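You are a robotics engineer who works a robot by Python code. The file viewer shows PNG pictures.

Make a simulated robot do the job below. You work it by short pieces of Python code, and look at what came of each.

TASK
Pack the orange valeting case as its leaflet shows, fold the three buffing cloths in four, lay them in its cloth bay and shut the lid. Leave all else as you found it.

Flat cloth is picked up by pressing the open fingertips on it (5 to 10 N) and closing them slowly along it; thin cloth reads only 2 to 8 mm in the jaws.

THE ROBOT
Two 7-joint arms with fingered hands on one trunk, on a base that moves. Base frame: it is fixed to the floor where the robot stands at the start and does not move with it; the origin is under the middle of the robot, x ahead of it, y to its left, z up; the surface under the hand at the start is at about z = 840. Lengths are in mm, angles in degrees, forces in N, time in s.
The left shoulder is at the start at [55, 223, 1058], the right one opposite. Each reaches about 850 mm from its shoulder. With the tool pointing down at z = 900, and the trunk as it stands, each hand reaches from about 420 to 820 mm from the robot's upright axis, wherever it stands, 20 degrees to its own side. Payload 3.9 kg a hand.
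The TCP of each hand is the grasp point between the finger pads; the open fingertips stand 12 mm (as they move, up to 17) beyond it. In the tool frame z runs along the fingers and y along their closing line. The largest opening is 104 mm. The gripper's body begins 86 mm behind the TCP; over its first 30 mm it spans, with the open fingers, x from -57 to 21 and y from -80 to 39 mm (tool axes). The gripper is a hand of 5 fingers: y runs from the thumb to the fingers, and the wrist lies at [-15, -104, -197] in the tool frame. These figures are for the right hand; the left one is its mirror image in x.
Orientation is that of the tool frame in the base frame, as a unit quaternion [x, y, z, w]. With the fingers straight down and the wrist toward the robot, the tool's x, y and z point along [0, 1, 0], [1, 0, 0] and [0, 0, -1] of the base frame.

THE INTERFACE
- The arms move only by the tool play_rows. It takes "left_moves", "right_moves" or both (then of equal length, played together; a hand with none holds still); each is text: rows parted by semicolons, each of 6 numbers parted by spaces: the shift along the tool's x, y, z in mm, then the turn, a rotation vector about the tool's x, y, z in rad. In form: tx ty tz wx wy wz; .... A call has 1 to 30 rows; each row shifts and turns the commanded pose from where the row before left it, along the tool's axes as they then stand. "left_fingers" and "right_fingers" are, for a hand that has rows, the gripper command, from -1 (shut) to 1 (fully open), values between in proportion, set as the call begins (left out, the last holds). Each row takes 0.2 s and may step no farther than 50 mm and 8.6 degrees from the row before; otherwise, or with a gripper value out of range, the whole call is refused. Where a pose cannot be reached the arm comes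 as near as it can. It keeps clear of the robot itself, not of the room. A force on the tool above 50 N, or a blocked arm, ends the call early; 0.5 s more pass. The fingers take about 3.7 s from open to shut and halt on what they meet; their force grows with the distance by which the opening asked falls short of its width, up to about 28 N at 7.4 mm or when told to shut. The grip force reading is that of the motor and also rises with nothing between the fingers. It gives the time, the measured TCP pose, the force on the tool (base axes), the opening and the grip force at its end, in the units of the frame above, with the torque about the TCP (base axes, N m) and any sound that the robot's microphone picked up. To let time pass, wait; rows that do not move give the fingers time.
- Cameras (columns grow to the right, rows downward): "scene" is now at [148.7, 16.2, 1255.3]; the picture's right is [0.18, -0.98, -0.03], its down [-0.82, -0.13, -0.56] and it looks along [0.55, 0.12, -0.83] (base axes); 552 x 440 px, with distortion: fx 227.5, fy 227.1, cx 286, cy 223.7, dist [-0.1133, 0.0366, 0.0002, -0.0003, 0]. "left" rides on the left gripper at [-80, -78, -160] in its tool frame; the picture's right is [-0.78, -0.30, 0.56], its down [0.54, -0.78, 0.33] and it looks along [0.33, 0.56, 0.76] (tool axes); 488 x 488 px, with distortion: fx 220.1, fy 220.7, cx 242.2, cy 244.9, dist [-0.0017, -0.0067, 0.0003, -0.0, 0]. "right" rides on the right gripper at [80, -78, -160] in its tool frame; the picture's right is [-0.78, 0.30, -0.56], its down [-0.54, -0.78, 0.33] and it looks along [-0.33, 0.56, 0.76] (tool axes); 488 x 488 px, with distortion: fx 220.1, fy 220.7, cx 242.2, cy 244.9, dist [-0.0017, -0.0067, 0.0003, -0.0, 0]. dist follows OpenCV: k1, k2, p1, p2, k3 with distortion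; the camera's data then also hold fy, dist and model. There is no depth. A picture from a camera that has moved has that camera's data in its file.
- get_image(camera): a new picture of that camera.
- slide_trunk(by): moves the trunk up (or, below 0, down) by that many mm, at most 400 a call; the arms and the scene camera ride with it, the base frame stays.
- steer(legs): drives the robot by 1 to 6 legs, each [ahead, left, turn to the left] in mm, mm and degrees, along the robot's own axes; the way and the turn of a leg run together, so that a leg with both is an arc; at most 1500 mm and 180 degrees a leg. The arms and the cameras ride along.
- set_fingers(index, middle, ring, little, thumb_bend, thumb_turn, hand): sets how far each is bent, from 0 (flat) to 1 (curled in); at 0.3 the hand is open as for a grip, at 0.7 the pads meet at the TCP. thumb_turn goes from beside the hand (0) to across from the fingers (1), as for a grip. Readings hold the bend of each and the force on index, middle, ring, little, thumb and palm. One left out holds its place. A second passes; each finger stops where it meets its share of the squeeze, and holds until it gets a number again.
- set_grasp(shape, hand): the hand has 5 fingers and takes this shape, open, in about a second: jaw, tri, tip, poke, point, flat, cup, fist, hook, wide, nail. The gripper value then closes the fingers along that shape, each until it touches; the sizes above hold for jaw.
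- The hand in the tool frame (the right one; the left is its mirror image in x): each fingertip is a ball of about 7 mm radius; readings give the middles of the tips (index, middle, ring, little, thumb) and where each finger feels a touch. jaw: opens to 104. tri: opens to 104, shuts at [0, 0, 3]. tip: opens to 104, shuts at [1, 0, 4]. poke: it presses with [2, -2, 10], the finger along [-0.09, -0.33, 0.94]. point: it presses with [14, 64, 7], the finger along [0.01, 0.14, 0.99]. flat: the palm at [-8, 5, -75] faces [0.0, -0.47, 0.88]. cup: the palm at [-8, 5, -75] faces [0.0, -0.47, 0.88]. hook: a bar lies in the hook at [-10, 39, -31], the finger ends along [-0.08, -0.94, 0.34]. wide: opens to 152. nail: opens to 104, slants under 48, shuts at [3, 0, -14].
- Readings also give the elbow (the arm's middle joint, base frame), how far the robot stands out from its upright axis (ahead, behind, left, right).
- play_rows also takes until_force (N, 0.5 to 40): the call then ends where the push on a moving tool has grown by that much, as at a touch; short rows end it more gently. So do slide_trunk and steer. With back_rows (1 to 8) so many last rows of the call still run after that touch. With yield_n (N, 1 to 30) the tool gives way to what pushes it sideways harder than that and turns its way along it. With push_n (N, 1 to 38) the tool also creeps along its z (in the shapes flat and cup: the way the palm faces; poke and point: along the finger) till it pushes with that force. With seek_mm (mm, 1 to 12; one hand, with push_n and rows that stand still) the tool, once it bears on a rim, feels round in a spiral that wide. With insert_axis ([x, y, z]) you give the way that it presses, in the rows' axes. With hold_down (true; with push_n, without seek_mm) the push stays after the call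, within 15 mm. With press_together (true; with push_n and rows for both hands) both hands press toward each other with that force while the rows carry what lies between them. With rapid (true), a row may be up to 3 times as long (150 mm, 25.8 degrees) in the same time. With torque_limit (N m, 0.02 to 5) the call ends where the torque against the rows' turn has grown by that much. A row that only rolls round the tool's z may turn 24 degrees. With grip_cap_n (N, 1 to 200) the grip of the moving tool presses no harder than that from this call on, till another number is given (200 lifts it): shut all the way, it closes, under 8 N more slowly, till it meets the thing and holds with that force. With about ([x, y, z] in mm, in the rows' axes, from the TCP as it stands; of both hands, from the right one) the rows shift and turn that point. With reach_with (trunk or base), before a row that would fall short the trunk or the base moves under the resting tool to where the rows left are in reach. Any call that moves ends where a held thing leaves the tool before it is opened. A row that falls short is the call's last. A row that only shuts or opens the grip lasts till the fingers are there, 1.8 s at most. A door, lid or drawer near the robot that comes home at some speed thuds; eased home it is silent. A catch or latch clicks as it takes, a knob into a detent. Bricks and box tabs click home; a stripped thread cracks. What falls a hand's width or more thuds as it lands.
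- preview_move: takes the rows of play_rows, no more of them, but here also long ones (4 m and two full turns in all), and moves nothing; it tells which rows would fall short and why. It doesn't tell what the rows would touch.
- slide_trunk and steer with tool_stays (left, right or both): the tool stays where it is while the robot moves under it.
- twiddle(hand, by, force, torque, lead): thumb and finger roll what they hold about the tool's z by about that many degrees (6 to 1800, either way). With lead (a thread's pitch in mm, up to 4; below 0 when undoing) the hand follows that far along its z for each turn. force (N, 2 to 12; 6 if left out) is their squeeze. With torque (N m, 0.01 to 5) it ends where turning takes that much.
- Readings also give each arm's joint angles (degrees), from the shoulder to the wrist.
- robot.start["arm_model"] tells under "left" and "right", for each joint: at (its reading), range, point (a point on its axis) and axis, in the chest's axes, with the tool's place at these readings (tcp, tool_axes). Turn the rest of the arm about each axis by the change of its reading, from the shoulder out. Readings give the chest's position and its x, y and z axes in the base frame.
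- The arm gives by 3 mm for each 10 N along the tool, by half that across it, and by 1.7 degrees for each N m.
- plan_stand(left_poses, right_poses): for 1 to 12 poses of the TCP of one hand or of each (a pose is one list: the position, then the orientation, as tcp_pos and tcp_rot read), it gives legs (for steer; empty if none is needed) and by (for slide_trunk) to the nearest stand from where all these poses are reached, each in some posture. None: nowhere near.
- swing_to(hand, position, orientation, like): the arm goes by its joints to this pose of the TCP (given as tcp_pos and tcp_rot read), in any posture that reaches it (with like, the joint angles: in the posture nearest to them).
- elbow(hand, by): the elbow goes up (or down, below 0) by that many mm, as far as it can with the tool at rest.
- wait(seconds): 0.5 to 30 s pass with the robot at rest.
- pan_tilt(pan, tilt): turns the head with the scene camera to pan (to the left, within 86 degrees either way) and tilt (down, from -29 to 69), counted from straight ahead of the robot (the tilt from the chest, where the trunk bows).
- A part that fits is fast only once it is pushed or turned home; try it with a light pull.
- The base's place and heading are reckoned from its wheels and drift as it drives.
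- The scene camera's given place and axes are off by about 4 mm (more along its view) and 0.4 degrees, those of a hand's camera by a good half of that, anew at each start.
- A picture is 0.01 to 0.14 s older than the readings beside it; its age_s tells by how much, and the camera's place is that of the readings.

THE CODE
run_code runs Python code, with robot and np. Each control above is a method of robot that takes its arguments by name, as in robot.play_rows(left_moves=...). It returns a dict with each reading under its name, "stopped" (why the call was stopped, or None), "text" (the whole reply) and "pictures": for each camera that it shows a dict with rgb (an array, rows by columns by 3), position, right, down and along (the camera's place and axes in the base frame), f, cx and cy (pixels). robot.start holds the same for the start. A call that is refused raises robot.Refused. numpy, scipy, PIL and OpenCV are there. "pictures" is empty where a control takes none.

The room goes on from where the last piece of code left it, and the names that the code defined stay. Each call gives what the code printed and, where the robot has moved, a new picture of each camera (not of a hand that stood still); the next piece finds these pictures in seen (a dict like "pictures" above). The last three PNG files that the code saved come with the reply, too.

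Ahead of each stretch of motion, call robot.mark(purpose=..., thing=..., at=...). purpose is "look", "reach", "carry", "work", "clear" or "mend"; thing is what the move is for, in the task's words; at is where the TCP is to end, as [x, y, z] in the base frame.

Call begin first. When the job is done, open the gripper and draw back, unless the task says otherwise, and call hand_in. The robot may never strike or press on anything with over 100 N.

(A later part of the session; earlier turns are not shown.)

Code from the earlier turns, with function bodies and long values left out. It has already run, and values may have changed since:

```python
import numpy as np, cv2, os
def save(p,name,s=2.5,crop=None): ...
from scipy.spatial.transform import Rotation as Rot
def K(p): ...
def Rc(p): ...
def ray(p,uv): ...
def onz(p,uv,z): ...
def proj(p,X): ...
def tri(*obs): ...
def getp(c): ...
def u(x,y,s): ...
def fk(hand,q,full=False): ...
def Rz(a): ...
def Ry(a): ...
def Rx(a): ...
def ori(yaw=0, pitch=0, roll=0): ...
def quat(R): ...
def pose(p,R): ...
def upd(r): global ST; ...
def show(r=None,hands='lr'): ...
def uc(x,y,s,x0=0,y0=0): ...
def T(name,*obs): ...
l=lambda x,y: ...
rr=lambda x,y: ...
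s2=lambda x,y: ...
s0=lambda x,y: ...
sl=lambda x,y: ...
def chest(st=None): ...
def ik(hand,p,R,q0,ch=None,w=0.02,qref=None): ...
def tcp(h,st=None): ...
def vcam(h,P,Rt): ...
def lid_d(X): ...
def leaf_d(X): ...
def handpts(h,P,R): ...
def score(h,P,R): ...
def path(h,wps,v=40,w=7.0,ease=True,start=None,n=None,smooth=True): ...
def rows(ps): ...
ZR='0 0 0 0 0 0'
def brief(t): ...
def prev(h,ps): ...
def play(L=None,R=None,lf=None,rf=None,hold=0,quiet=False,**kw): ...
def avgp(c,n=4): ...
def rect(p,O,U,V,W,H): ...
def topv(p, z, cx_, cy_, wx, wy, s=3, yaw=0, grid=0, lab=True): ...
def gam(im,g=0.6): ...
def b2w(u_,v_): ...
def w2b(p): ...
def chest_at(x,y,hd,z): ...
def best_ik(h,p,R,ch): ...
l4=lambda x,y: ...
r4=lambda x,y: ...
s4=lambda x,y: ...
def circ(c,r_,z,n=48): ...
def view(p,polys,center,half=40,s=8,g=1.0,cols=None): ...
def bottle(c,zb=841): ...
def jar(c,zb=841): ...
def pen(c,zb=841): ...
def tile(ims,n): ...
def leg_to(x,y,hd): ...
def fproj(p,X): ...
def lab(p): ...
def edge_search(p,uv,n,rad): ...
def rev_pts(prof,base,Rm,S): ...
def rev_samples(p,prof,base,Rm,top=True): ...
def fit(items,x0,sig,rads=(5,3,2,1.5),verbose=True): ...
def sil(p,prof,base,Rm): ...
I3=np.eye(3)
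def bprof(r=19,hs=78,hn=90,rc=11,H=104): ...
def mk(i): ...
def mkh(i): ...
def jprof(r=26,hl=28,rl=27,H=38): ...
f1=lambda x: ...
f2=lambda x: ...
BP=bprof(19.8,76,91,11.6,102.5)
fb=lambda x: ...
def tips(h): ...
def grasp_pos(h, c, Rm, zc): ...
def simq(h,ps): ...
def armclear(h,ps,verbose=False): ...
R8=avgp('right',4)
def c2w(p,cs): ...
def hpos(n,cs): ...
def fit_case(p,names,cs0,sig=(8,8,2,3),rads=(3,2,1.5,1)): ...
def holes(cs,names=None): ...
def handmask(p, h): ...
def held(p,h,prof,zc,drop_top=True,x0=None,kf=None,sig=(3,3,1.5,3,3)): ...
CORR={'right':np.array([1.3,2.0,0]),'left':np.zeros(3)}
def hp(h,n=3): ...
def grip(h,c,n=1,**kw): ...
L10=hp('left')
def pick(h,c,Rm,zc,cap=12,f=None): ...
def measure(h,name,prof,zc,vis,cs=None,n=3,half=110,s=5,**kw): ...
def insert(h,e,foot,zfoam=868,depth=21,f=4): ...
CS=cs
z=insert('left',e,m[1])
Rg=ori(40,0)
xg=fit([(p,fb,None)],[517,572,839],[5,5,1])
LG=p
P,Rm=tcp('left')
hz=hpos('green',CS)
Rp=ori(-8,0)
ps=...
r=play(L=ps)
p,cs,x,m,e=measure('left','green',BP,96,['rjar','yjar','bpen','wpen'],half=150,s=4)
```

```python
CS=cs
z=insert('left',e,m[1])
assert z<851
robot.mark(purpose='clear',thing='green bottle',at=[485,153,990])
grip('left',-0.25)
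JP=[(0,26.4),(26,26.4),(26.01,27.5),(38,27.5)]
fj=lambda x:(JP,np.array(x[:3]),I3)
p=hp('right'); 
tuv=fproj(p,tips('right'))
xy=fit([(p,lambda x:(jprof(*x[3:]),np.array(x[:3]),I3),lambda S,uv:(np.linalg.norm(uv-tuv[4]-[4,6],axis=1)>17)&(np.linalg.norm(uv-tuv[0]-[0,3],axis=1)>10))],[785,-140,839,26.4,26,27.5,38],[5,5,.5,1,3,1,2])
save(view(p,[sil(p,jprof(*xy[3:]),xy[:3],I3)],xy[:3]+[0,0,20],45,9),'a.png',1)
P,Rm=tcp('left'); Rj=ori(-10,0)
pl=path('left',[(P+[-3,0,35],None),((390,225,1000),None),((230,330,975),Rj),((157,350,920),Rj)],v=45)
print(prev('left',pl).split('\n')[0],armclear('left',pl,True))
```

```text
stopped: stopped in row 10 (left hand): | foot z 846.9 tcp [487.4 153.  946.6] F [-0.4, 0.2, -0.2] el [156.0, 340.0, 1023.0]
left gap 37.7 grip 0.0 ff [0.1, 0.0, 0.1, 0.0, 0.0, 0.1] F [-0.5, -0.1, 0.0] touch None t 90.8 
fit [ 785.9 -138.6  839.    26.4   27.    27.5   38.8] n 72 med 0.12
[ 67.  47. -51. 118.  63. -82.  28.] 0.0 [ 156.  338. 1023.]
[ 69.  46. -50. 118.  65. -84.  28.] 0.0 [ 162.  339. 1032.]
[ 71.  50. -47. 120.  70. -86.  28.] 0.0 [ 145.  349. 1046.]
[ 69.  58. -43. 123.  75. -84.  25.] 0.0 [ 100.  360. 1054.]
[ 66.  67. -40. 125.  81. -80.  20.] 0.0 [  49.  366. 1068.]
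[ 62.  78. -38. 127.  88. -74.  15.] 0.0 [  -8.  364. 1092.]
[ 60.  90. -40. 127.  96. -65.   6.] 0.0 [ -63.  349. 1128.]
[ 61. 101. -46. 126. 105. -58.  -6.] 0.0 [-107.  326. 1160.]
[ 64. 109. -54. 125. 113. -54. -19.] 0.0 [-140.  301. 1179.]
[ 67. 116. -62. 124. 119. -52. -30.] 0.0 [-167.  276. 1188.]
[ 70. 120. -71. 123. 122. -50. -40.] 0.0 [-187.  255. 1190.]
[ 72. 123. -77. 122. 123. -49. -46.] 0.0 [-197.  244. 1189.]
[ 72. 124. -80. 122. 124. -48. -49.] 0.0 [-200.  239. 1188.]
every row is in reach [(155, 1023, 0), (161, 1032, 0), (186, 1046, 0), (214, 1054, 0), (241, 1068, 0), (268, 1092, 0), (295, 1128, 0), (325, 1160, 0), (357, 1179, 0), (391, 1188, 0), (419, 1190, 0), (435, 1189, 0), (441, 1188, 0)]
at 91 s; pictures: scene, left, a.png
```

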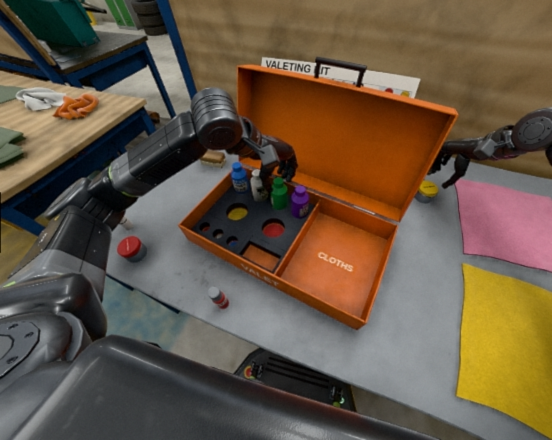

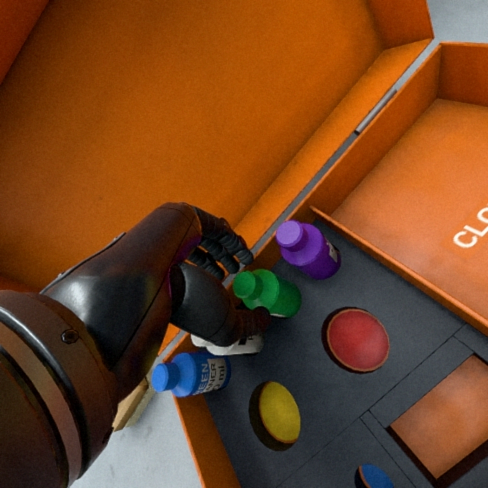

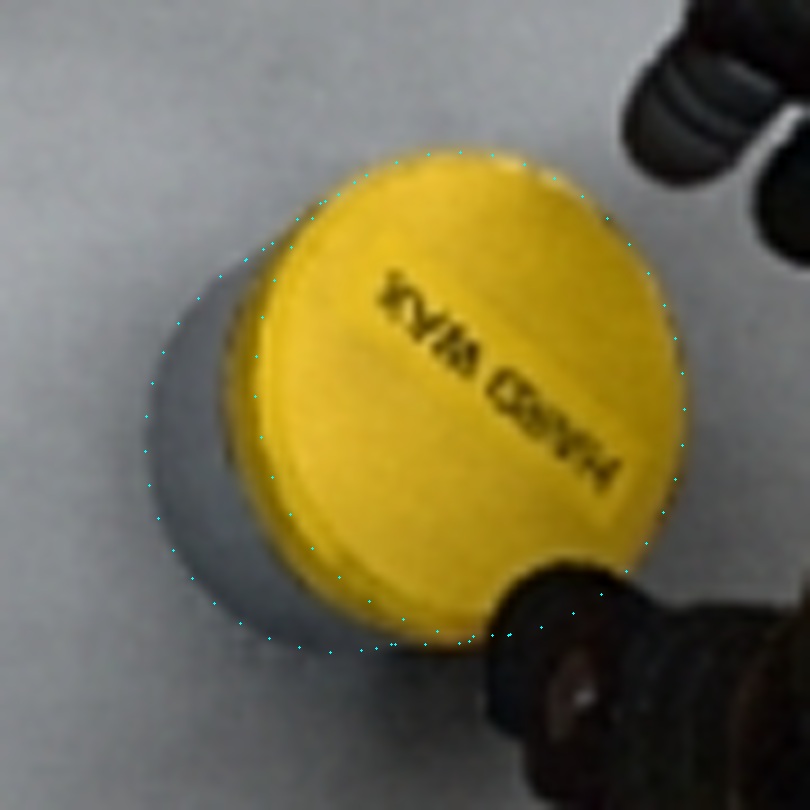

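```python
JP=jprof(26.4,27,27.5,38.8)
Ry_=ori(60,0); g=grasp_pos('right',xy[:2],Ry_,872); Pr,_=tcp('right')
pr=path('right',[(np.r_[g[:2],900],Ry_)],n=8,ease=False); pr+=path('right',[(g,Ry_)],n=4,start=pr[-1])[1:]
robot.mark(purpose='reach',thing='yellow and red jars',at=[786,-139,876])
r=play(L=pl,R=pr,lf=0.42,rf=0.42)
p=hp('left'); xr=fit([(p,fj,None)],[157,351,839],[5,5,.5]); LJ=p
q=hp('right')
save(np.hstack([view(p,[sil(p,*fj(xr))],xr+[0,0,20],50,6),view(q,[sil(q,*fj(xy)),tips('right')],xy[:3]+[0,0,20],50,6)]),'a.png',1); print(g-tcp('right')[0])
```

```text
stopped None clock 94.4 base [112.2, -171.1, 23.9] chest [106.4, -175.0, 1123.8] trunk [-239.0, 152.0]
left [157.3, 351.5, 918.6] [0.766, 0.643, 0.0, 0.002] F [-0.4, 0.0, -0.1] gap 75.0 grip 0.0 ff [0.0, 0.0, 0.1, 0.0, 0.1, 0.0] q [66.9, 124.3, -77.4, 122.2, 127.3, -45.1, -51.6] el [-196.0, 242.0, 1204.0]
right [783.3, -136.7, 876.3] [0.261, 0.965, 0.002, -0.001] F [-0.1, 0.3, 0.1] gap 74.0 grip 0.2 ff [0.0, 0.0, 0.0, 0.0, 0.0, 0.0] q [84.4, 44.9, -81.2, 73.8, 88.5, -52.5, -9.5] el [544.0, -464.0, 1080.0]
  > left joints allow a turn about the tool's z of: [110.0, -30.0]
  > right joints allow a turn about the tool's z of: [150.0, -50.0]
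fit [155.8 351.5 838.9] n 76 med 0.07
[ 0.62001874 -1.31520006 -0.5       ]
at 94 s; pictures: scene, right, left, a.png
```

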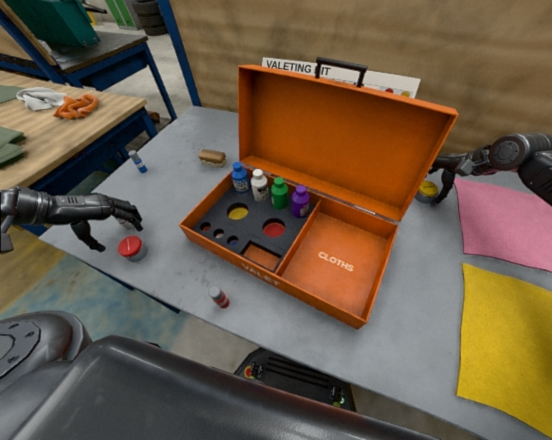

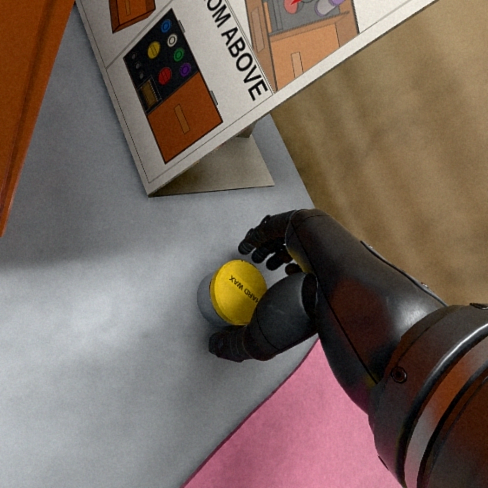

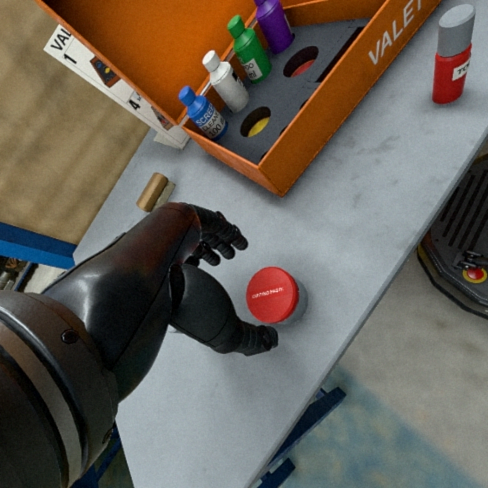

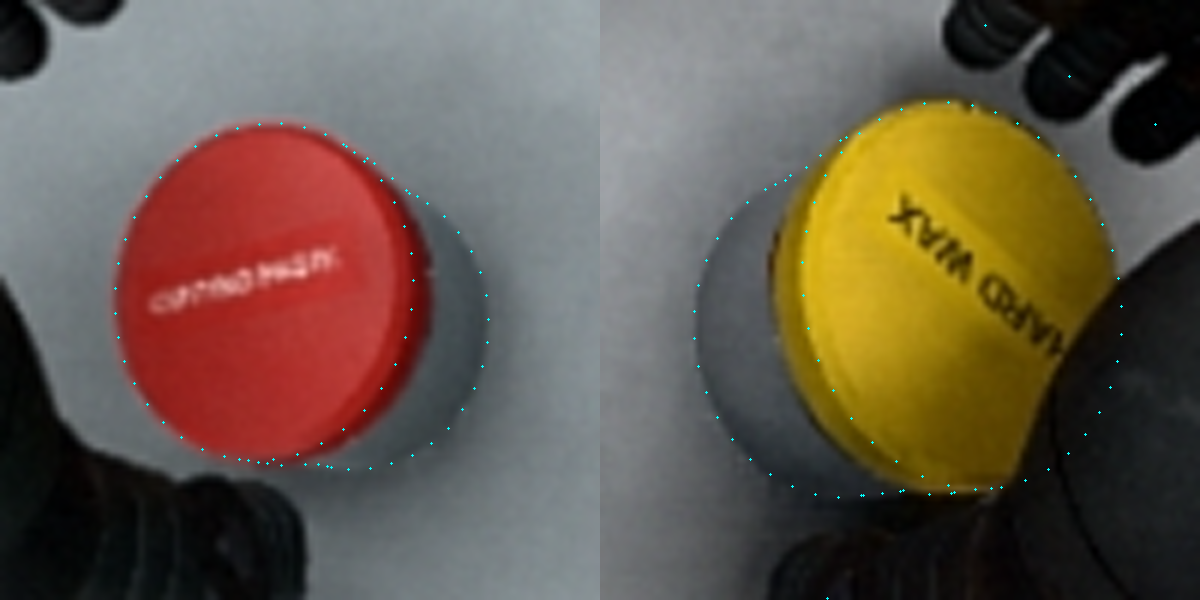

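```python
gl=grasp_pos('left',xr[:2],Rj,872)
r=play(L=path('left',[(gl,Rj)],v=15),R=path('right',[(g,Ry_)],n=1),rf=-0.15,hold=1,grip_cap_n=12)
print(gl-tcp('left')[0])
e_=tcp('left')[1].T@(gl-tcp('left')[0])
r=upd(robot.play_rows(left_moves='%.2f %.2f %.2f 0 0 0;'%tuple(e_)+';'.join([ZR]*4),left_fingers=-0.15,grip_cap_n=12)); show(r)
P,Rm=tcp('left'); hz=hpos('rjar',CS); Rp=ori(-97,0)
ps=path('left',[(P+[3,-3,50],None),((250,270,975),ori(-45,0)),((375,150,965),ori(-88,0)),((hz[0]-2,hz[1],917),Rp)],v=45,w=8)
print(len(ps),prev('left',ps).split('\n')[0],armclear('left',ps,True))
```

```text
stopped None clock 95.9 base [112.2, -171.1, 23.9] chest [106.4, -175.1, 1123.8] trunk [-239.0, 152.0]
left [155.2, 349.6, 875.9] [0.767, 0.642, 0.0, -0.002] F [-0.4, 0.0, 0.2] gap 75.0 grip 0.1 ff [0.0, 0.0, 0.0, 0.1, 0.0, 0.0] q [66.3, 121.9, -84.8, 122.1, 124.7, -38.4, -54.4] el [-190.0, 252.0, 1197.0]
right [783.5, -138.1, 876.1] [0.256, 0.967, -0.001, 0.003] F [-0.1, 0.0, 0.2] gap 46.9 grip 11.5 ff [6.6, 4.0, 0.0, 0.1, 11.0, 0.0] q [84.5, 45.0, -81.2, 73.8, 88.4, -52.7, -10.1] el [543.0, -464.0, 1080.0]
  > right_touch: [[5.4, 26.2, 3.7], [-10.1, 26.4, 3.3], -, -, [-0.8, -27.4, 2.6]]
  > left joints allow a turn about the tool's z of: [140.0, -20.0]
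  > right joints allow a turn about the tool's z of: [150.0, -50.0]
[-0.1992838   0.04517927 -0.1       ]
stopped None clock 98.3 base [112.2, -171.1, 23.9] chest [106.4, -175.0, 1123.8] trunk [-239.0, 152.0]
left [155.5, 349.8, 875.9] [0.767, 0.642, 0.0, -0.002] F [-0.4, -0.1, 0.3] gap 46.6 grip 9.0 ff [3.3, 2.5, 0.1, 0.1, 5.7, 0.1] q [66.3, 121.8, -84.7, 122.1, 124.7, -38.4, -54.3] el [-189.0, 253.0, 1197.0]
right [783.5, -138.1, 876.2] [0.256, 0.967, -0.001, 0.003] F [-0.1, 0.0, 0.3] gap 46.6 grip 9.2 ff [5.3, 3.0, 0.1, 0.0, 8.5, 0.0] q [84.5, 45.0, -81.2, 73.8, 88.4, -52.7, -10.1] el [543.0, -464.0, 1080.0]
  > left_mean force: [-0.55, -0.07, 0.32]
  > left_touch: [[-4.3, 26.1, 3.2], [10.4, 25.5, 3.8], -, -, [1.9, -29.0, 2.7]]
  > right_mean force: [0.03, -0.06, 0.16]
  > right_touch: [[4.9, 24.8, 4.0], [-9.9, 26.0, 4.2], -, -, [-0.7, -27.3, 3.4]]
  > left joints allow a turn about the tool's z of: [140.0, -20.0]
[ 66. 121. -85. 122. 125. -39. -54.] 0.0 [-189.  253. 1196.]
[ 66. 123. -82. 122. 126. -41. -53.] 0.0 [-193.  247. 1200.]
[ 66. 124. -74. 123. 127. -47. -49.] 0.0 [-197.  240. 1207.]
[ 67. 121. -68. 123. 128. -53. -49.] 0.0 [-186.  255. 1200.]
[ 67. 116. -64. 123. 128. -58. -50.] 0.0 [-172.  273. 1191.]
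[ 66. 111. -60. 123. 128. -62. -51.] 0.0 [-153.  293. 1178.]
[ 67. 105. -57. 122. 127. -66. -52.] 0.0 [-129.  314. 1163.]
[ 67.  98. -55. 121. 125. -70. -52.] 0.0 [-100.  333. 1145.]
[ 68.  90. -54. 120. 124. -74. -52.] 0.0 [ -66.  349. 1126.]
[ 70.  83. -53. 119. 122. -79. -52.] 0.0 [ -28.  361. 1108.]
[ 72.  75. -54. 117. 121. -82. -53.] 0.0 [  14.  368. 1093.]
[ 74.  67. -56. 114. 119. -86. -54.] 0.0 [  58.  368. 1080.]
[ 75.  58. -57. 110. 118. -89. -57.] 0.0 [ 105.  363. 1070.]
[ 76.  51. -60. 106. 115. -90. -61.] 0.0 [ 147.  350. 1058.]
[ 75.  47. -62. 103. 113. -90. -64.] 0.0 [ 166.  341. 1048.]
[ 74.  45. -63. 101. 112. -90. -65.] 0.0 [ 175.  337. 1043.]
16 every row is in reach [(430, 1196, 0), (435, 1200, 0), (439, 1207, 0), (420, 1200, 0), (399, 1191, 0), (376, 1178, 0), (351, 1163, 0), (324, 1145, 0), (297, 1126, 0), (270, 1108, 0), (245, 1093, 0), (218, 1080, 0), (189, 1070, 0), (155, 1058, 0), (133, 1048, 0), (123, 1043, 0)]
at 98 s; pictures: scene, right, left
```

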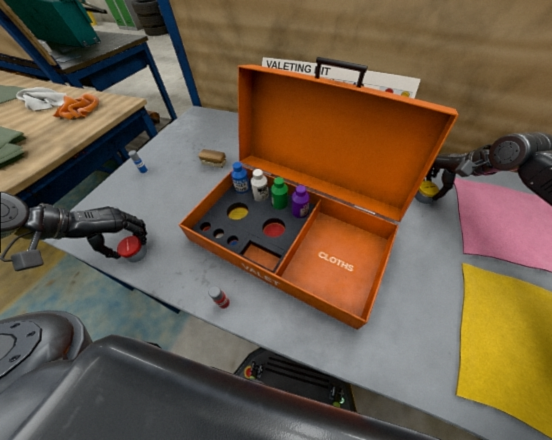

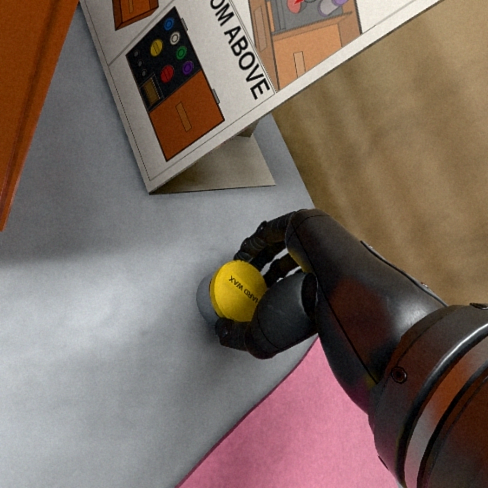

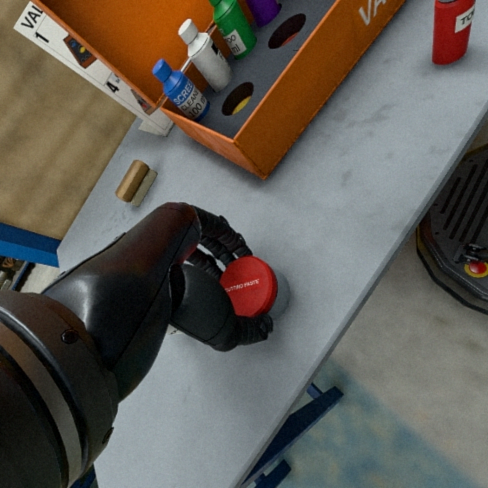

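```python
robot.mark(purpose='carry',thing='red jar',at=[419,117,884])
r=play(L=ps,lf=-0.2)
def held(p,h,prof,zc,x0=None,kf=None,sig=(3,3,1.5,3,3)):
    P,Rm=tcp(h); g=P+Rm@np.array([-1.3 if h=='right' else 1.3,0,3.6])
    def fn(x):
        Rr=Rot.from_rotvec(np.radians([x[3],x[4],0])).as_matrix(); return prof,x[:3]-Rr@[0,0,zc],Rr
    tuv=fproj(p,tips(h)); sg=1 if h=='right' else -1
    gray=cv2.GaussianBlur(p['rgb'].max(2),(3,3),0)
    def kf_(S,uv):
        d=np.linalg.norm(uv-tuv[4]-[4*sg,6],axis=1)>17
        d&=np.linalg.norm(uv-tuv[0]-[0,2],axis=1)>9
        if prof[-1][1]>20: d&=(sg*(uv[:,0]-tuv[4][0])+0.6*(uv[:,1]-tuv[4][1])<8)
        return d if kf is None else d&kf(S,uv)
    x=fit([(p,fn,kf_)],np.r_[g,0,0] if x0 is None else x0,sig,rads=(4,3,2,1.5,1))
    print('grip in tool',(Rm.T@(x[:3]-P)).round(1),'foot',fn(x)[1].round(1))
    return x,fn(x)
p,cs,x,m,e=measure('left','rjar',JP,33,['yjar','bpen','wpen','rpen'],half=150,s=4,sig=(3,3,0.7,1.5,1.5))
```

```text
stopped None clock 102.5 base [112.2, -171.1, 23.9] chest [108.6, -175.2, 1124.0] trunk [-239.0, 152.0]
left [416.4, 117.8, 918.4] [0.998, -0.061, 0.002, 0.002] F [-0.6, -0.1, -0.8] gap 45.7 grip 12.3 ff [6.8, 4.8, 0.1, 0.0, 11.0, 0.0] q [71.6, 44.4, -59.1, 102.2, 110.8, -91.5, -64.1] el [174.0, 336.0, 1034.0]
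  > left_touch: [[-5.1, 25.7, 3.8], [9.9, 26.2, 4.1], -, -, [-0.1, -27.7, 2.6]]
  > right_touch: [[5.6, 25.3, 3.9], [-9.7, 27.0, 4.1], -, -, [-1.7, -26.1, 3.4]]
  > left joints allow a turn about the tool's z of: [130.0, -200.0]
fit [  1.4  -1.4  -0.5 868.5] n 124 med 0.24
fit [416.1 117.4 914.6  -0.6   0.2] n 48 med 0.12
grip in tool [-0.3  0.4  3.8] foot [415.9 117.1 881.6]
['yjar', 'bpen', 'wpen'] err [  0.1   0.  -13.2]
at 102 s; pictures: scene, left, a.png
```

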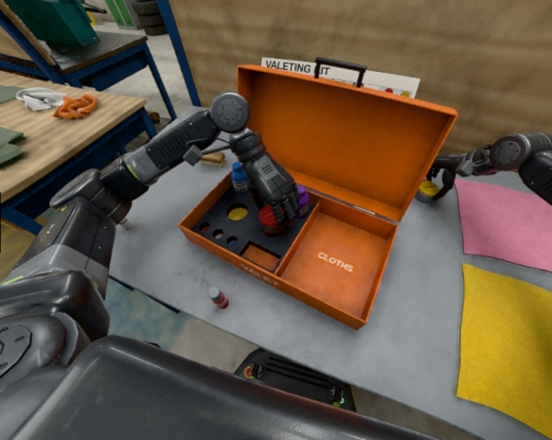

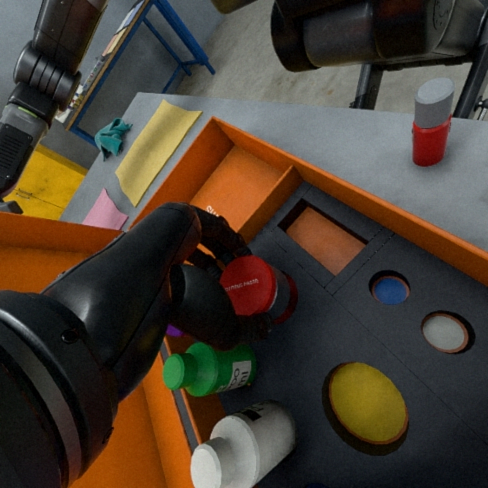

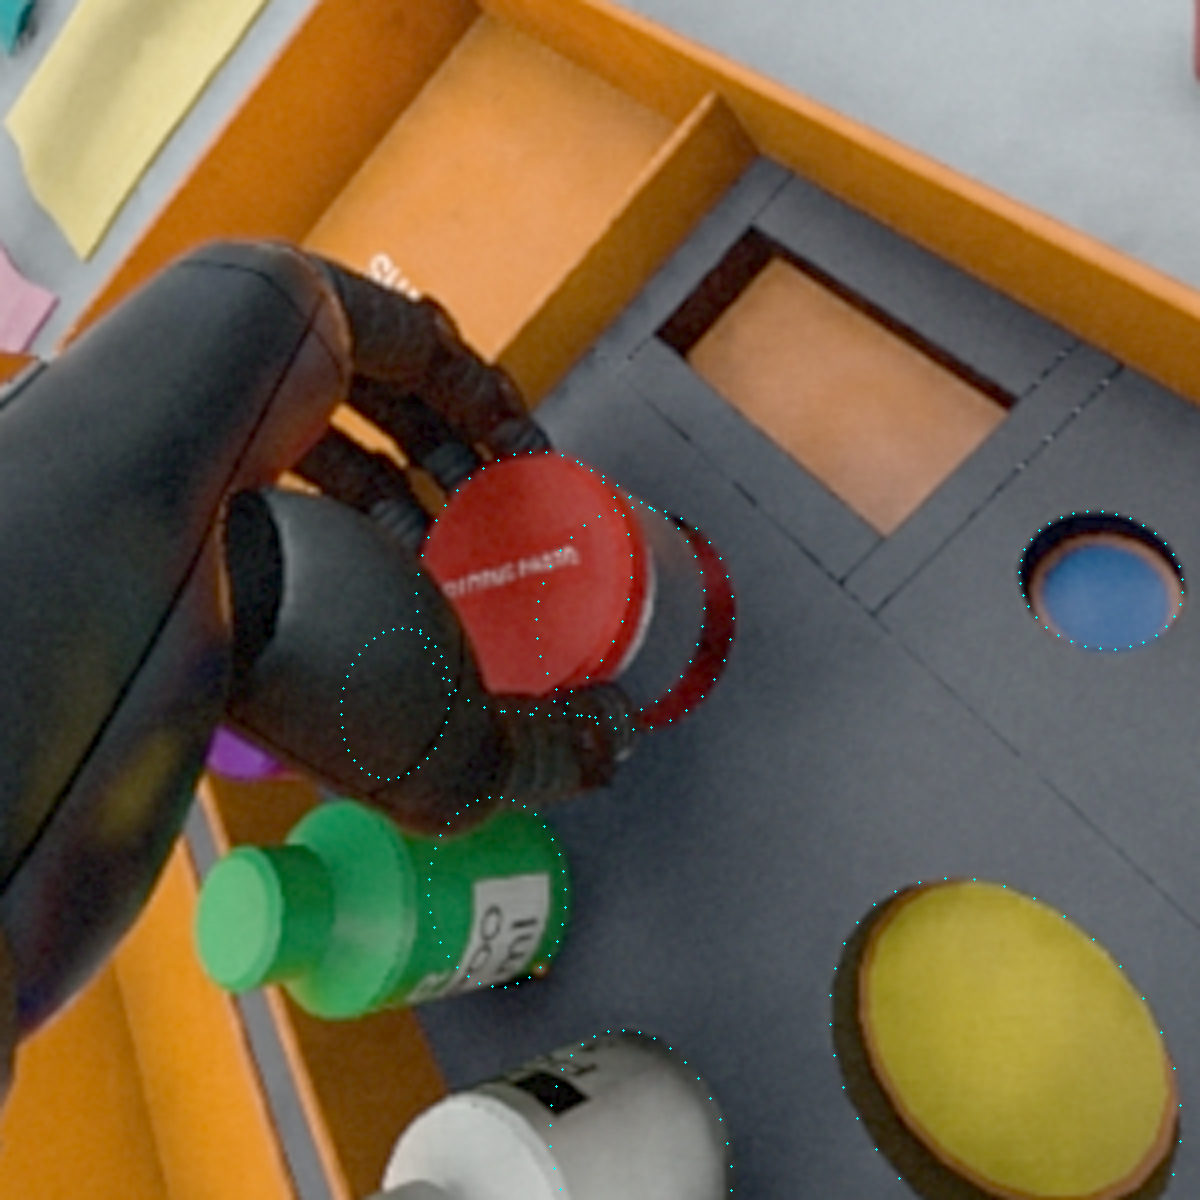

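```python
LRJ=p; csL=cs
z=insert('left',e,m[1])
if z<852:
    robot.mark(purpose='clear',thing='red jar',at=[414,118,960])
    grip('left',0.2)
P,Rm=tcp('left')
def planeview(p,P,Rm,x=0,y0=-110,y1=90,z0=-130,z1=30,s=4):
    im=gam(rect(p,P+Rm@[x,y0,z0],Rm@[0,y1-y0,0],Rm@[0,0,z1-z0],(y1-y0)*s,(z1-z0)*s),0.5).copy()
    for a in range(y0,y1+1,10):
        for b in range(z0,z1+1,10): cv2.drawMarker(im,((a-y0)*s,(b-z0)*s),(255,0,0) if a==0 or b==0 else (0,255,255),cv2.MARKER_CROSS,4,1)
    return im
p=hp('left'); sc=avgp('scene',3)
save(np.hstack([planeview(p,P,Rm),planeview(sc,*tcp('right'))]),'a.png',1)
```

```text
stopped: stopped in row 10 (left hand): | foot z 846.0 tcp [415.9 117.  882.8] F [-0.5, 0.0, -0.6] el [168.0, 333.0, 1018.0]
left gap 62.4 grip 0.2 ff [0.1, 0.0, 0.0, 0.1, 0.0, 0.0] F [-0.6, -0.1, 0.1] touch None t 106.4
at 106 s; pictures: scene, left, a.png
```

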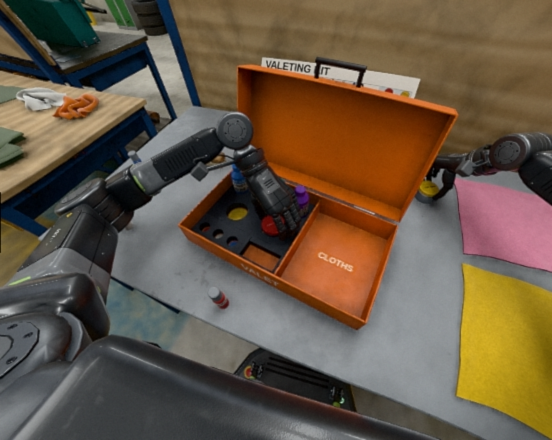

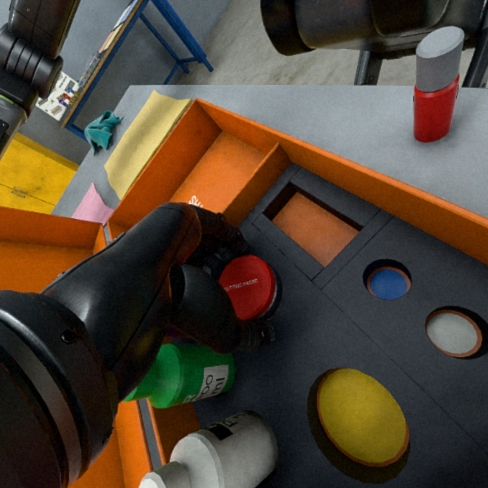

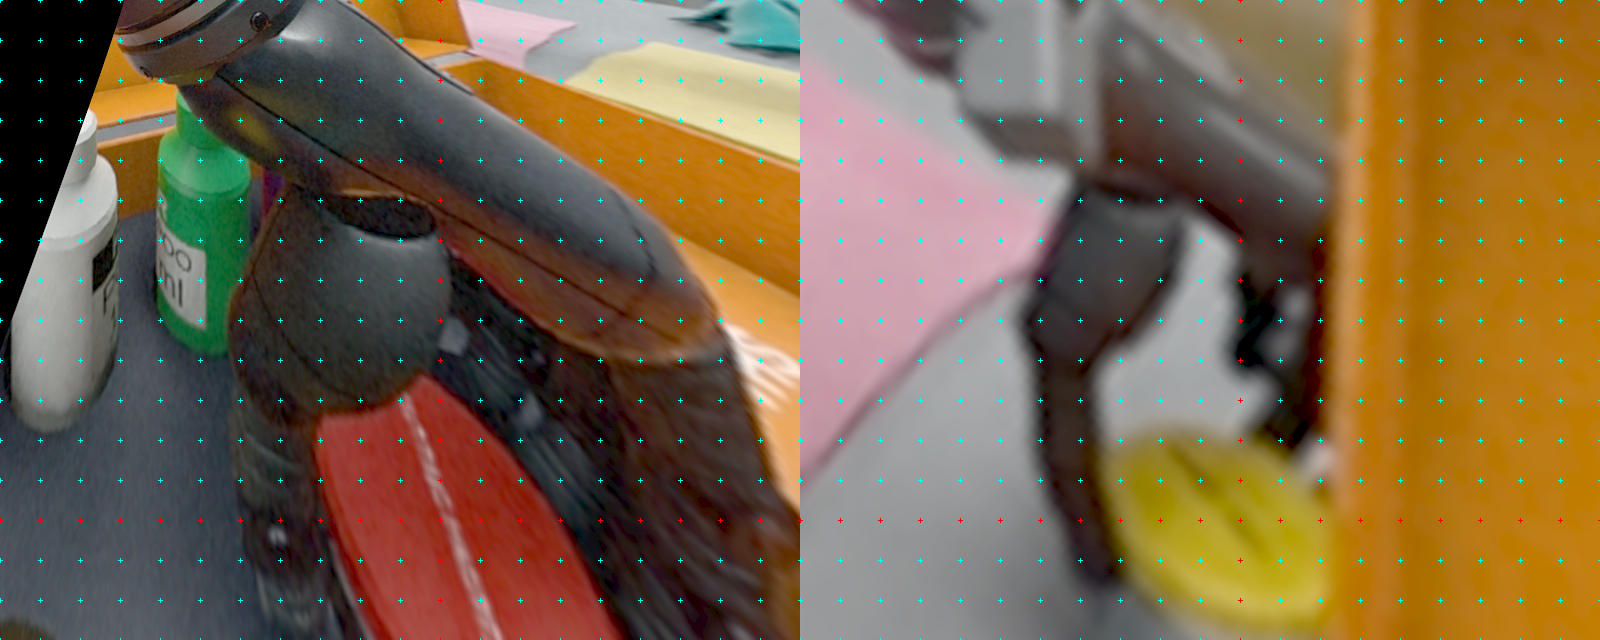

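```python
R8c=dict(R8); R8c['position']=R8['position']+[0.2,2.4,0]
a=[topv(q,868,505,458,120,140,5,grid=10) for q in (LG,R8c)]
b=[gam(topv(q,868,345,90,120,140,5,grid=10)) for q in (LRJ,)]+[gam(topv(LRJ,905,345,90,120,140,5,grid=10))]
save(np.vstack([np.hstack(a),np.hstack(b)]),'a.png',1)
save(np.hstack([view(R8c,[],(505,458,860),40,8),view(L10,[],(505,458,860),40,8)]),'b.png',1)
```

```text
at 106 s; pictures: a.png, b.png
```

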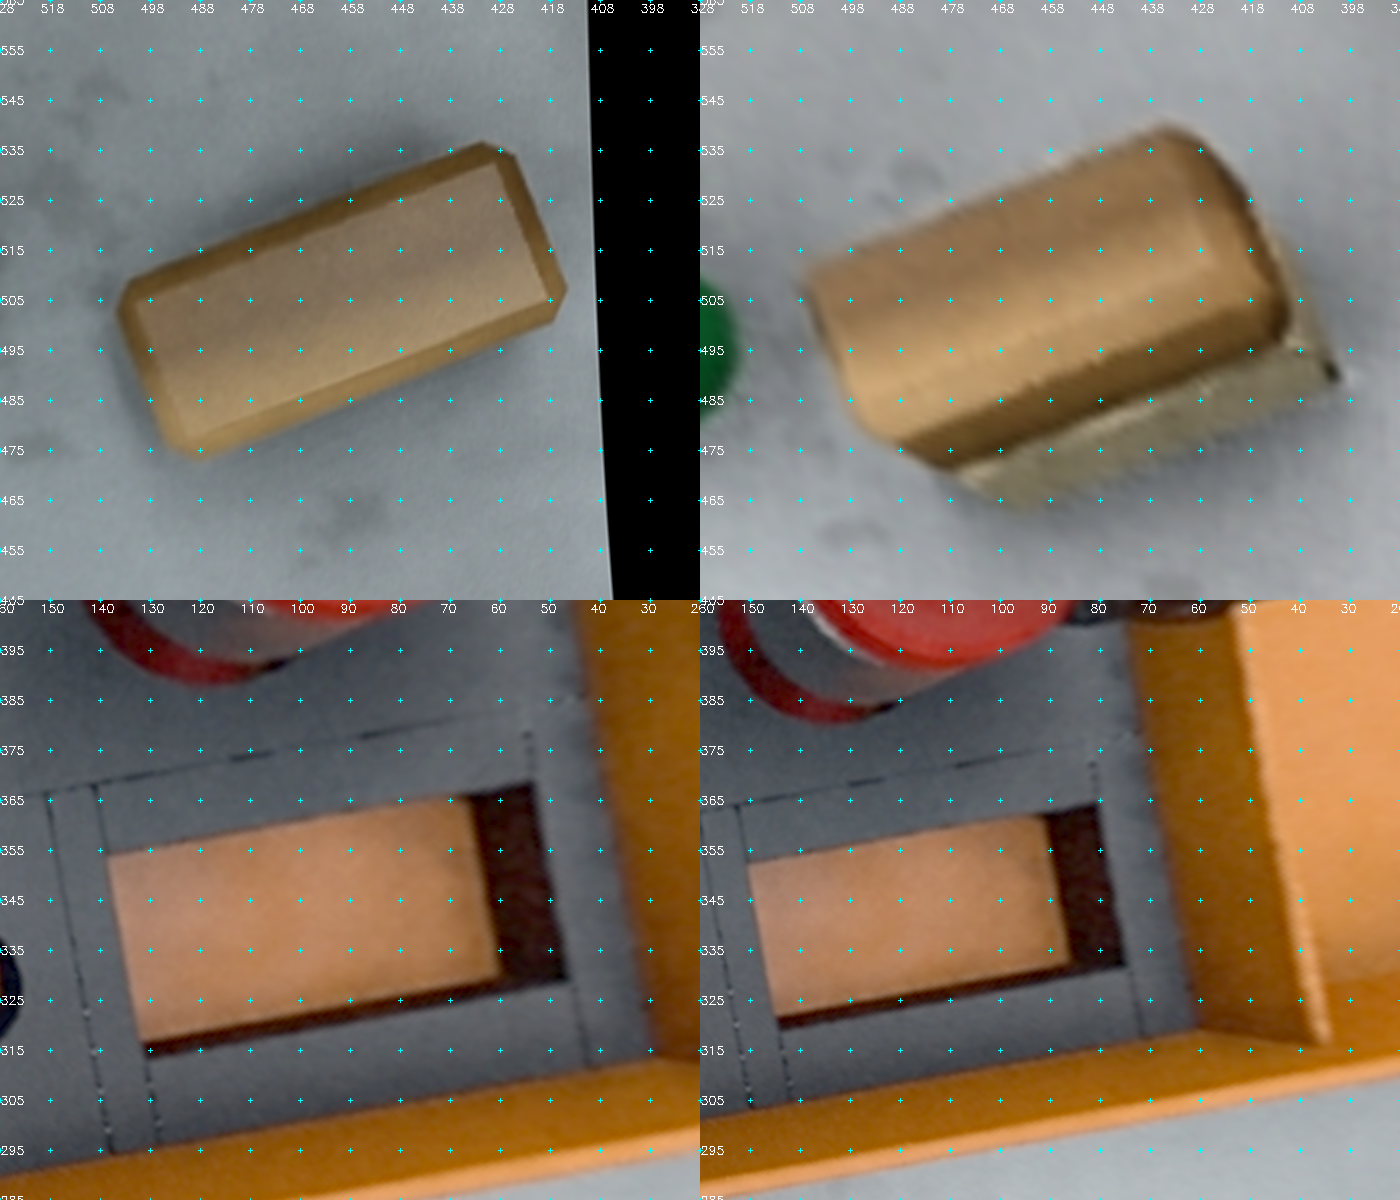

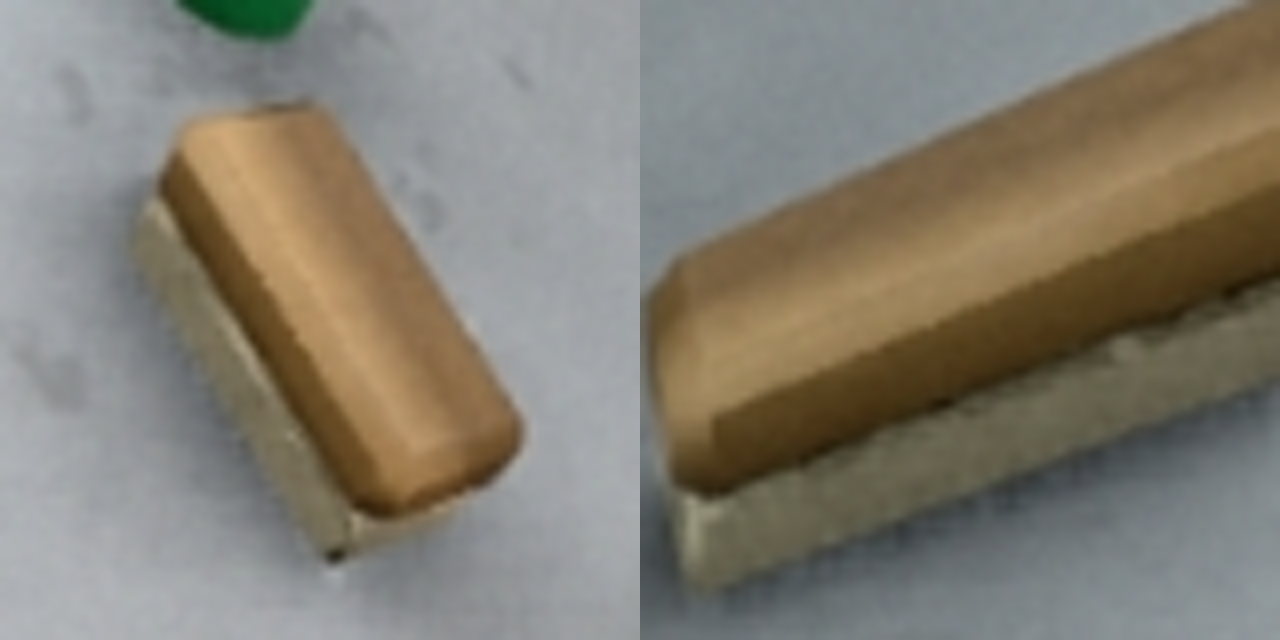

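```python
CORR['left']=np.array([2.2,0.9,2.5])
CS=np.array([3.6,-0.6,-0.5,867.5])
P,Rm=tcp('left'); Rbr=ori(20.3,-10)
pl=path('left',[(P+[-3,2,75],None),((378,235,1000),ori(-50,0)),((415,405,985),ori(5,-5)),((504,459,912),Rbr)],v=45,w=8)
Pr,Rr_=tcp('right'); hz=hpos('yjar',CS); Rp=ori(117,0)
pr=path('right',[(Pr+[-4,-6,45],None),((700,-238,975),ori(52,0)),((510,-185,1000),ori(55,0)),((402,10,1000),ori(88,0)),((385,190,980),ori(113,0)),((hz[0]-2,hz[1]-1,917),Rp)],v=45,w=8)
print(len(pl),len(pr),prev('left',pl).split('\n')[0],prev('right',pr).split('\n')[0])
print([round(lid_d(handpts('left',*p)).min()) for p in pl],[round(lid_d(handpts('right',*p)).min()) for p in pr]); print(armclear('right',pr,True))
```

```text
21 23 every row is in reach right hand would fall short: row 18, 19, 20, 21 (row 18: the arm would meet the other arm; short by 24.0 mm and 3.0 degrees; the last pose is in reach with the trunk moved by -150.0 mm; with reach_with the robot looks for a place from which the rows are in reach)
[88, 94, 104, 114, 110, 105, 99, 93, 87, 78, 69, 60, 54, 59, 59, 57, 73, 96, 90, 60, 48] [45, 46, 57, 78, 88, 77, 59, 42, 34, 47, 48, 62, 80, 94, 106, 114, 118, 121, 122, 122, 111, 98, 93]
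[ 85.  45. -81.  74.  88. -53. -10.] 0.0 [ 545. -464. 1079.]
[ 86.  45. -81.  74.  89. -55.  -9.] 0.0 [ 545. -466. 1087.]
[ 90.  48. -80.  78.  89. -59.  -7.] 0.0 [ 541. -482. 1103.]
[ 91.  55. -80.  87.  88. -60.  -2.] 0.0 [ 525. -518. 1111.]
[ 92.  62. -79.  96.  87. -62.   4.] 0.0 [ 504. -553. 1116.]
[ 93.  68. -78. 105.  86. -63.  10.] 0.0 [ 483. -580. 1120.]
[ 94.  71. -78. 114.  85. -65.  17.] 0.0 [ 472. -592. 1124.]
[ 96.  72. -77. 123.  83. -67.  24.] 0.0 [ 467. -597. 1126.]
[ 97.  72. -76. 130.  82. -69.  31.] 0.0 [ 468. -596. 1129.]
[ 98.  70. -76. 136.  81. -72.  39.] 0.0 [ 476. -587. 1133.]
[100.  65. -76. 141.  79. -74.  48.] 0.0 [ 495. -564. 1139.]
[100.  57. -76. 142.  78. -75.  52.] 0.4 [ 519. -527. 1144.]
[101.  49. -77. 140.  77. -75.  52.] 0.0 [ 539. -484. 1148.]
[100.  40. -77. 136.  77. -73.  50.] 0.0 [ 553. -439. 1150.]
[100.  33. -78. 131.  77. -71.  45.] 0.0 [ 560. -395. 1150.]
[ 99.  25. -79. 124.  79. -69.  38.] 0.0 [ 562. -353. 1148.]
[ 98.  18. -79. 115.  81. -66.  29.] 0.0 [ 558. -313. 1144.]
[ 97.  11. -80. 105.  83. -65.  20.] 0.0 [ 550. -275. 1139.]
[ 96.   4. -79.  95.  87. -64.   9.] 0.0 [ 536. -236. 1132.]
[ 94.  -3. -79.  82.  90. -64.  -3.] 0.0 [ 517. -198. 1123.]
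[ 91.  -9. -80.  72.  91. -63. -13.] 0.0 [ 500. -172. 1106.]
[ 89. -10. -81.  68.  91. -62. -18.] 0.0 [ 492. -164. 1090.]
[ 88. -11. -81.  66.  91. -61. -20.] 0.0 [ 489. -161. 1084.]
[(132, 1079, 0), (131, 1087, 0), (136, 1103, 0), (161, 1111, 0), (186, 1116, 0), (197, 1120, 0), (194, 1124, 0), (195, 1126, 0), (202, 1129, 0), (213, 1133, 0), (223, 1139, 0), (225, 1144, 0), (226, 1148, 0), (226, 1150, 0), (224, 1150, 0), (202, 1148, 0), (180, 1144, 0), (163, 1139, 0), (149, 1132, 0), (145, 1123, 0), (146, 1106, 0), (132, 1090, 0), (126, 1084, 0)]
at 106 s; pictures: scene
```

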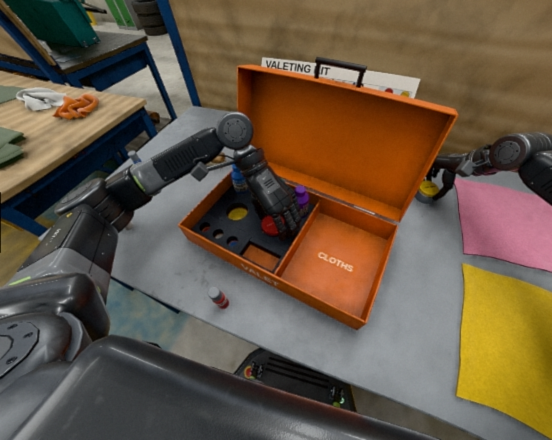

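```python
pr=path('right',[(Pr+[-4,-6,45],None),((700,-232,975),ori(50,0)),((520,-165,995),ori(48,0)),((405,20,1000),ori(82,0)),((385,190,980),ori(113,0)),((hz[0]-2,hz[1]-1,917),Rp)],v=45,w=8)
def prev2(L,R):
    a,b=rows(L),rows(R); n=max(len(a),len(b))
    return brief(robot.preview_move(left_moves=';'.join(a+[ZR]*(n-len(a))),right_moves=';'.join(b+[ZR]*(n-len(b))))['text']).split('\n')[0]
t=prev2(pl,pr); print(t,[round(lid_d(handpts('right',*p)).min()) for p in pr])
if t.startswith('every'):
    robot.mark(purpose='carry',thing='yellow jar',at=[398,225,884])
    r=play(L=pl,R=pr,rf=-0.2,lf=0.1)
    p,cs,x,m,e=measure('right','yjar',JP,33,['bpen','wpen','rpen'],half=150,s=4,sig=(3,3,0.7,1.5,1.5))
```

```text
every row is in reach [45, 46, 56, 76, 86, 74, 53, 33, 18, 29, 32, 49, 67, 83, 95, 104, 110, 115, 120, 122, 111, 99, 93]
stopped None clock 112.0 base [112.2, -171.1, 23.9] chest [107.7, -172.2, 1123.8] trunk [-239.0, 152.0]
left [505.1, 459.1, 912.3] [0.572, 0.815, -0.074, -0.052] F [-0.5, 0.2, 0.2] gap 56.8 grip 0.1 ff [0.1, 0.1, 0.0, 0.1, 0.1, 0.0] q [79.7, 50.4, -60.1, 64.0, 70.5, -75.0, 5.4] el [152.0, 353.0, 1073.0]
right [395.7, 225.8, 917.2] [-0.233, 0.973, -0.001, 0.0] F [0.0, 0.2, -0.8] gap 45.2 grip 11.8 ff [7.3, 4.3, 0.0, 0.0, 11.2, 0.0] q [92.0, -9.9, -86.8, 67.4, 97.0, -56.8, -18.8] el [494.0, -164.0, 1106.0]
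  > right_touch: [[4.2, 26.6, 3.8], [-9.9, 26.1, 4.7], -, -, [-1.8, -26.9, 3.0]]
  > left joints allow a turn about the tool's z of: [40.0, -100.0]
  > right joints allow a turn about the tool's z of: [90.0, -30.0]
fit [  4.8  -1.8  -0.7 867.7] n 124 med 0.17
fit [398.9 226.3 913.5  -0.6   0.9] n 44 med 0.15
grip in tool [-3.1 -1.   3.7] foot [398.3 226.  880.5]
['bpen', 'wpen', 'rpen'] err [  1.4  -1.4 -12.8]
at 112 s; pictures: scene, right, left, a.png
```

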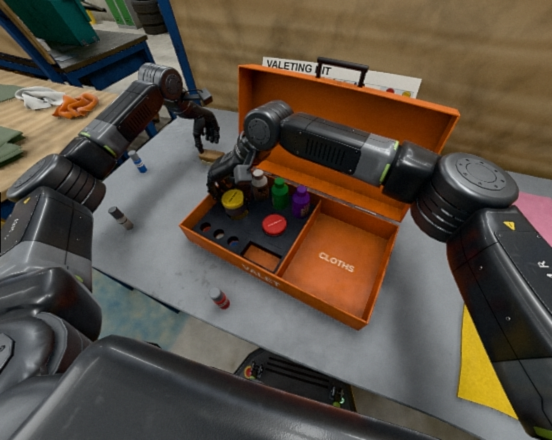

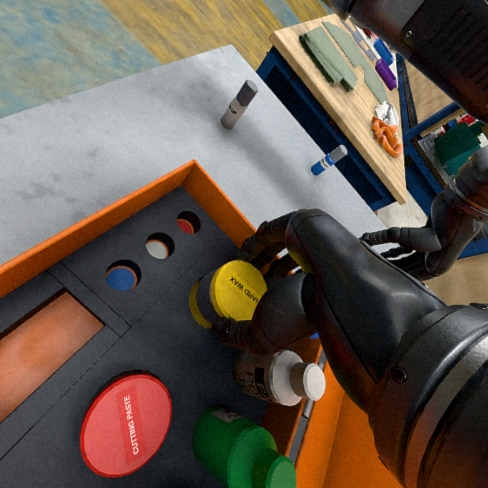

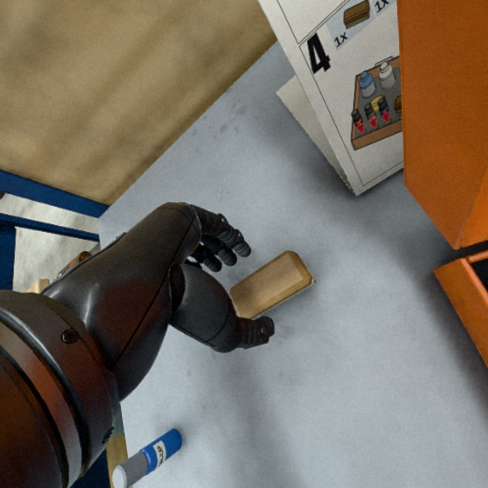

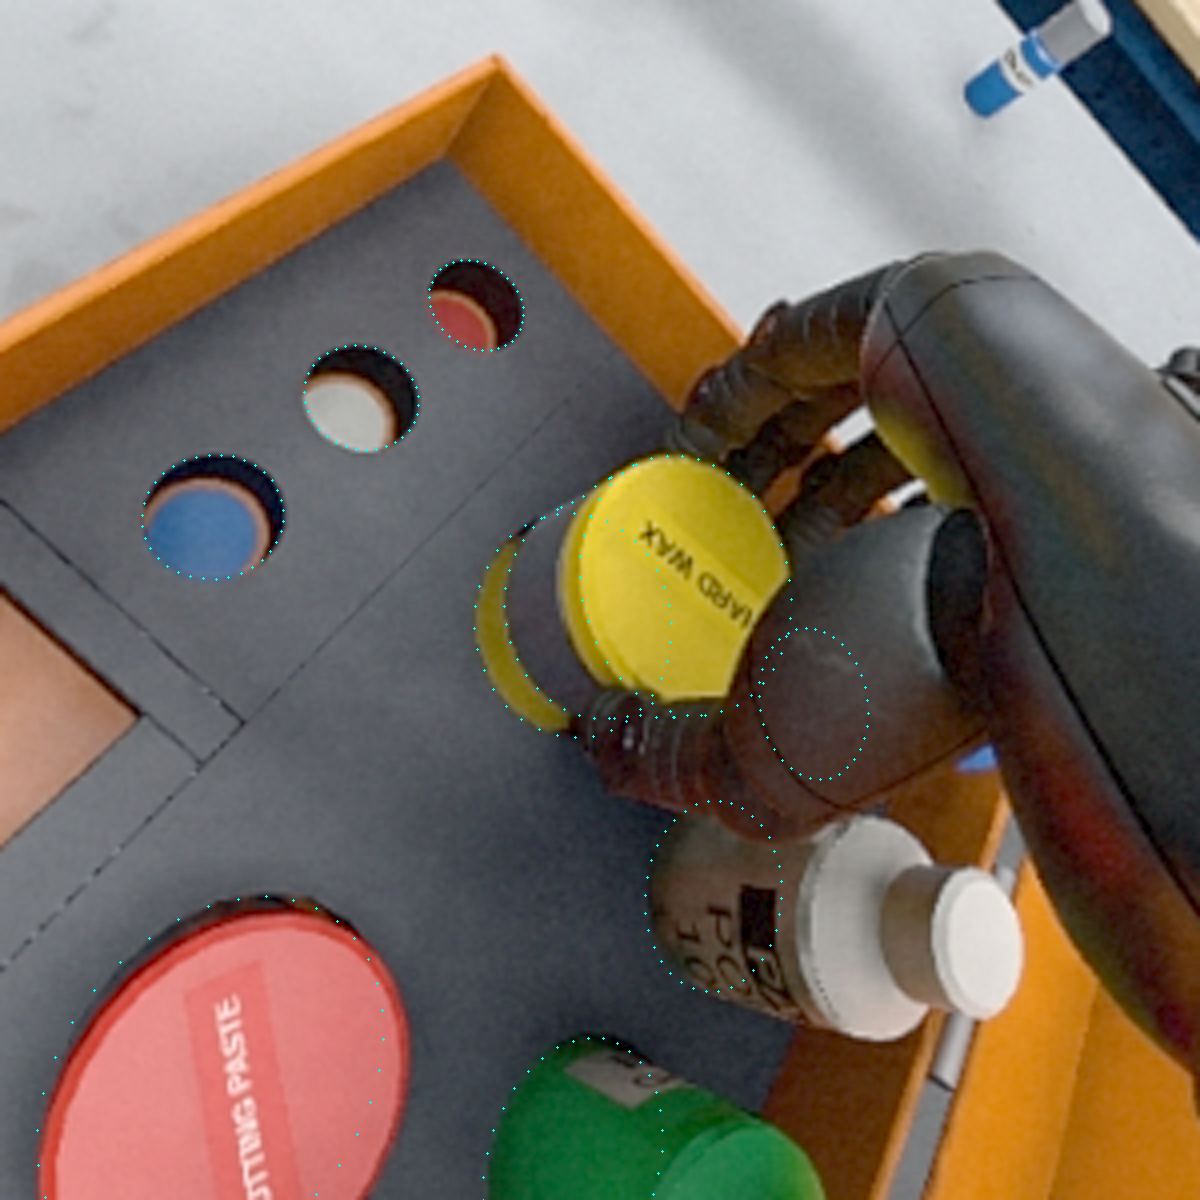

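```python
RYJ=p; csR=cs
z=insert('right',e,m[1])
if z<852:
    robot.mark(purpose='clear',thing='yellow jar',at=[395,222,970])
    grip('right',0.2)
LB=hp('left')
def box(c,yaw,L,W,z,n=12):
    cs_=np.array([[1,1],[1,-1],[-1,-1],[-1,1],[1,1]])*[W/2,L/2]; P=np.vstack([np.linspace(a,b,n) for a,b in zip(cs_[:-1],cs_[1:])])
    return np.c_[P,np.zeros(len(P))]@Rz(yaw).T+[c[0],c[1],z]
BR=(505,459.5)
def brush(c,yaw,zb): return [box(c,yaw,76,28.5,zb+35.5),box(c,yaw,84,36.5,zb+31.5),box(c,yaw,84,36.5,zb+20),box(c,yaw,82,35,zb)]
cols=[(0,255,255),(255,0,0),(0,0,255),(0,255,0)]
save(np.hstack([view(q,brush(BR,20.3,839),(*BR,860),h_,s_,cols=cols) for q,h_,s_ in ((LB,60,6),(R8c,40,9))]),'a.png',1)
save(view(L10,brush(BR,20.3,839),(*BR,860),60,9,cols=cols),'b.png',1)
```

```text
stopped: stopped in row 10 (right hand) | foot z 846.6 tcp [397.2 224.  883.3] F [-0.3, 0.1, -0.1] el [494.0, -166.0, 1085.0]
right gap 62.4 grip 0.1 ff [0.0, 0.0, 0.0, 0.0, 0.0, 0.1] F [0.0, 0.4, 0.2] touch None t 115.9
at 116 s; pictures: scene, right, a.png, b.png
```

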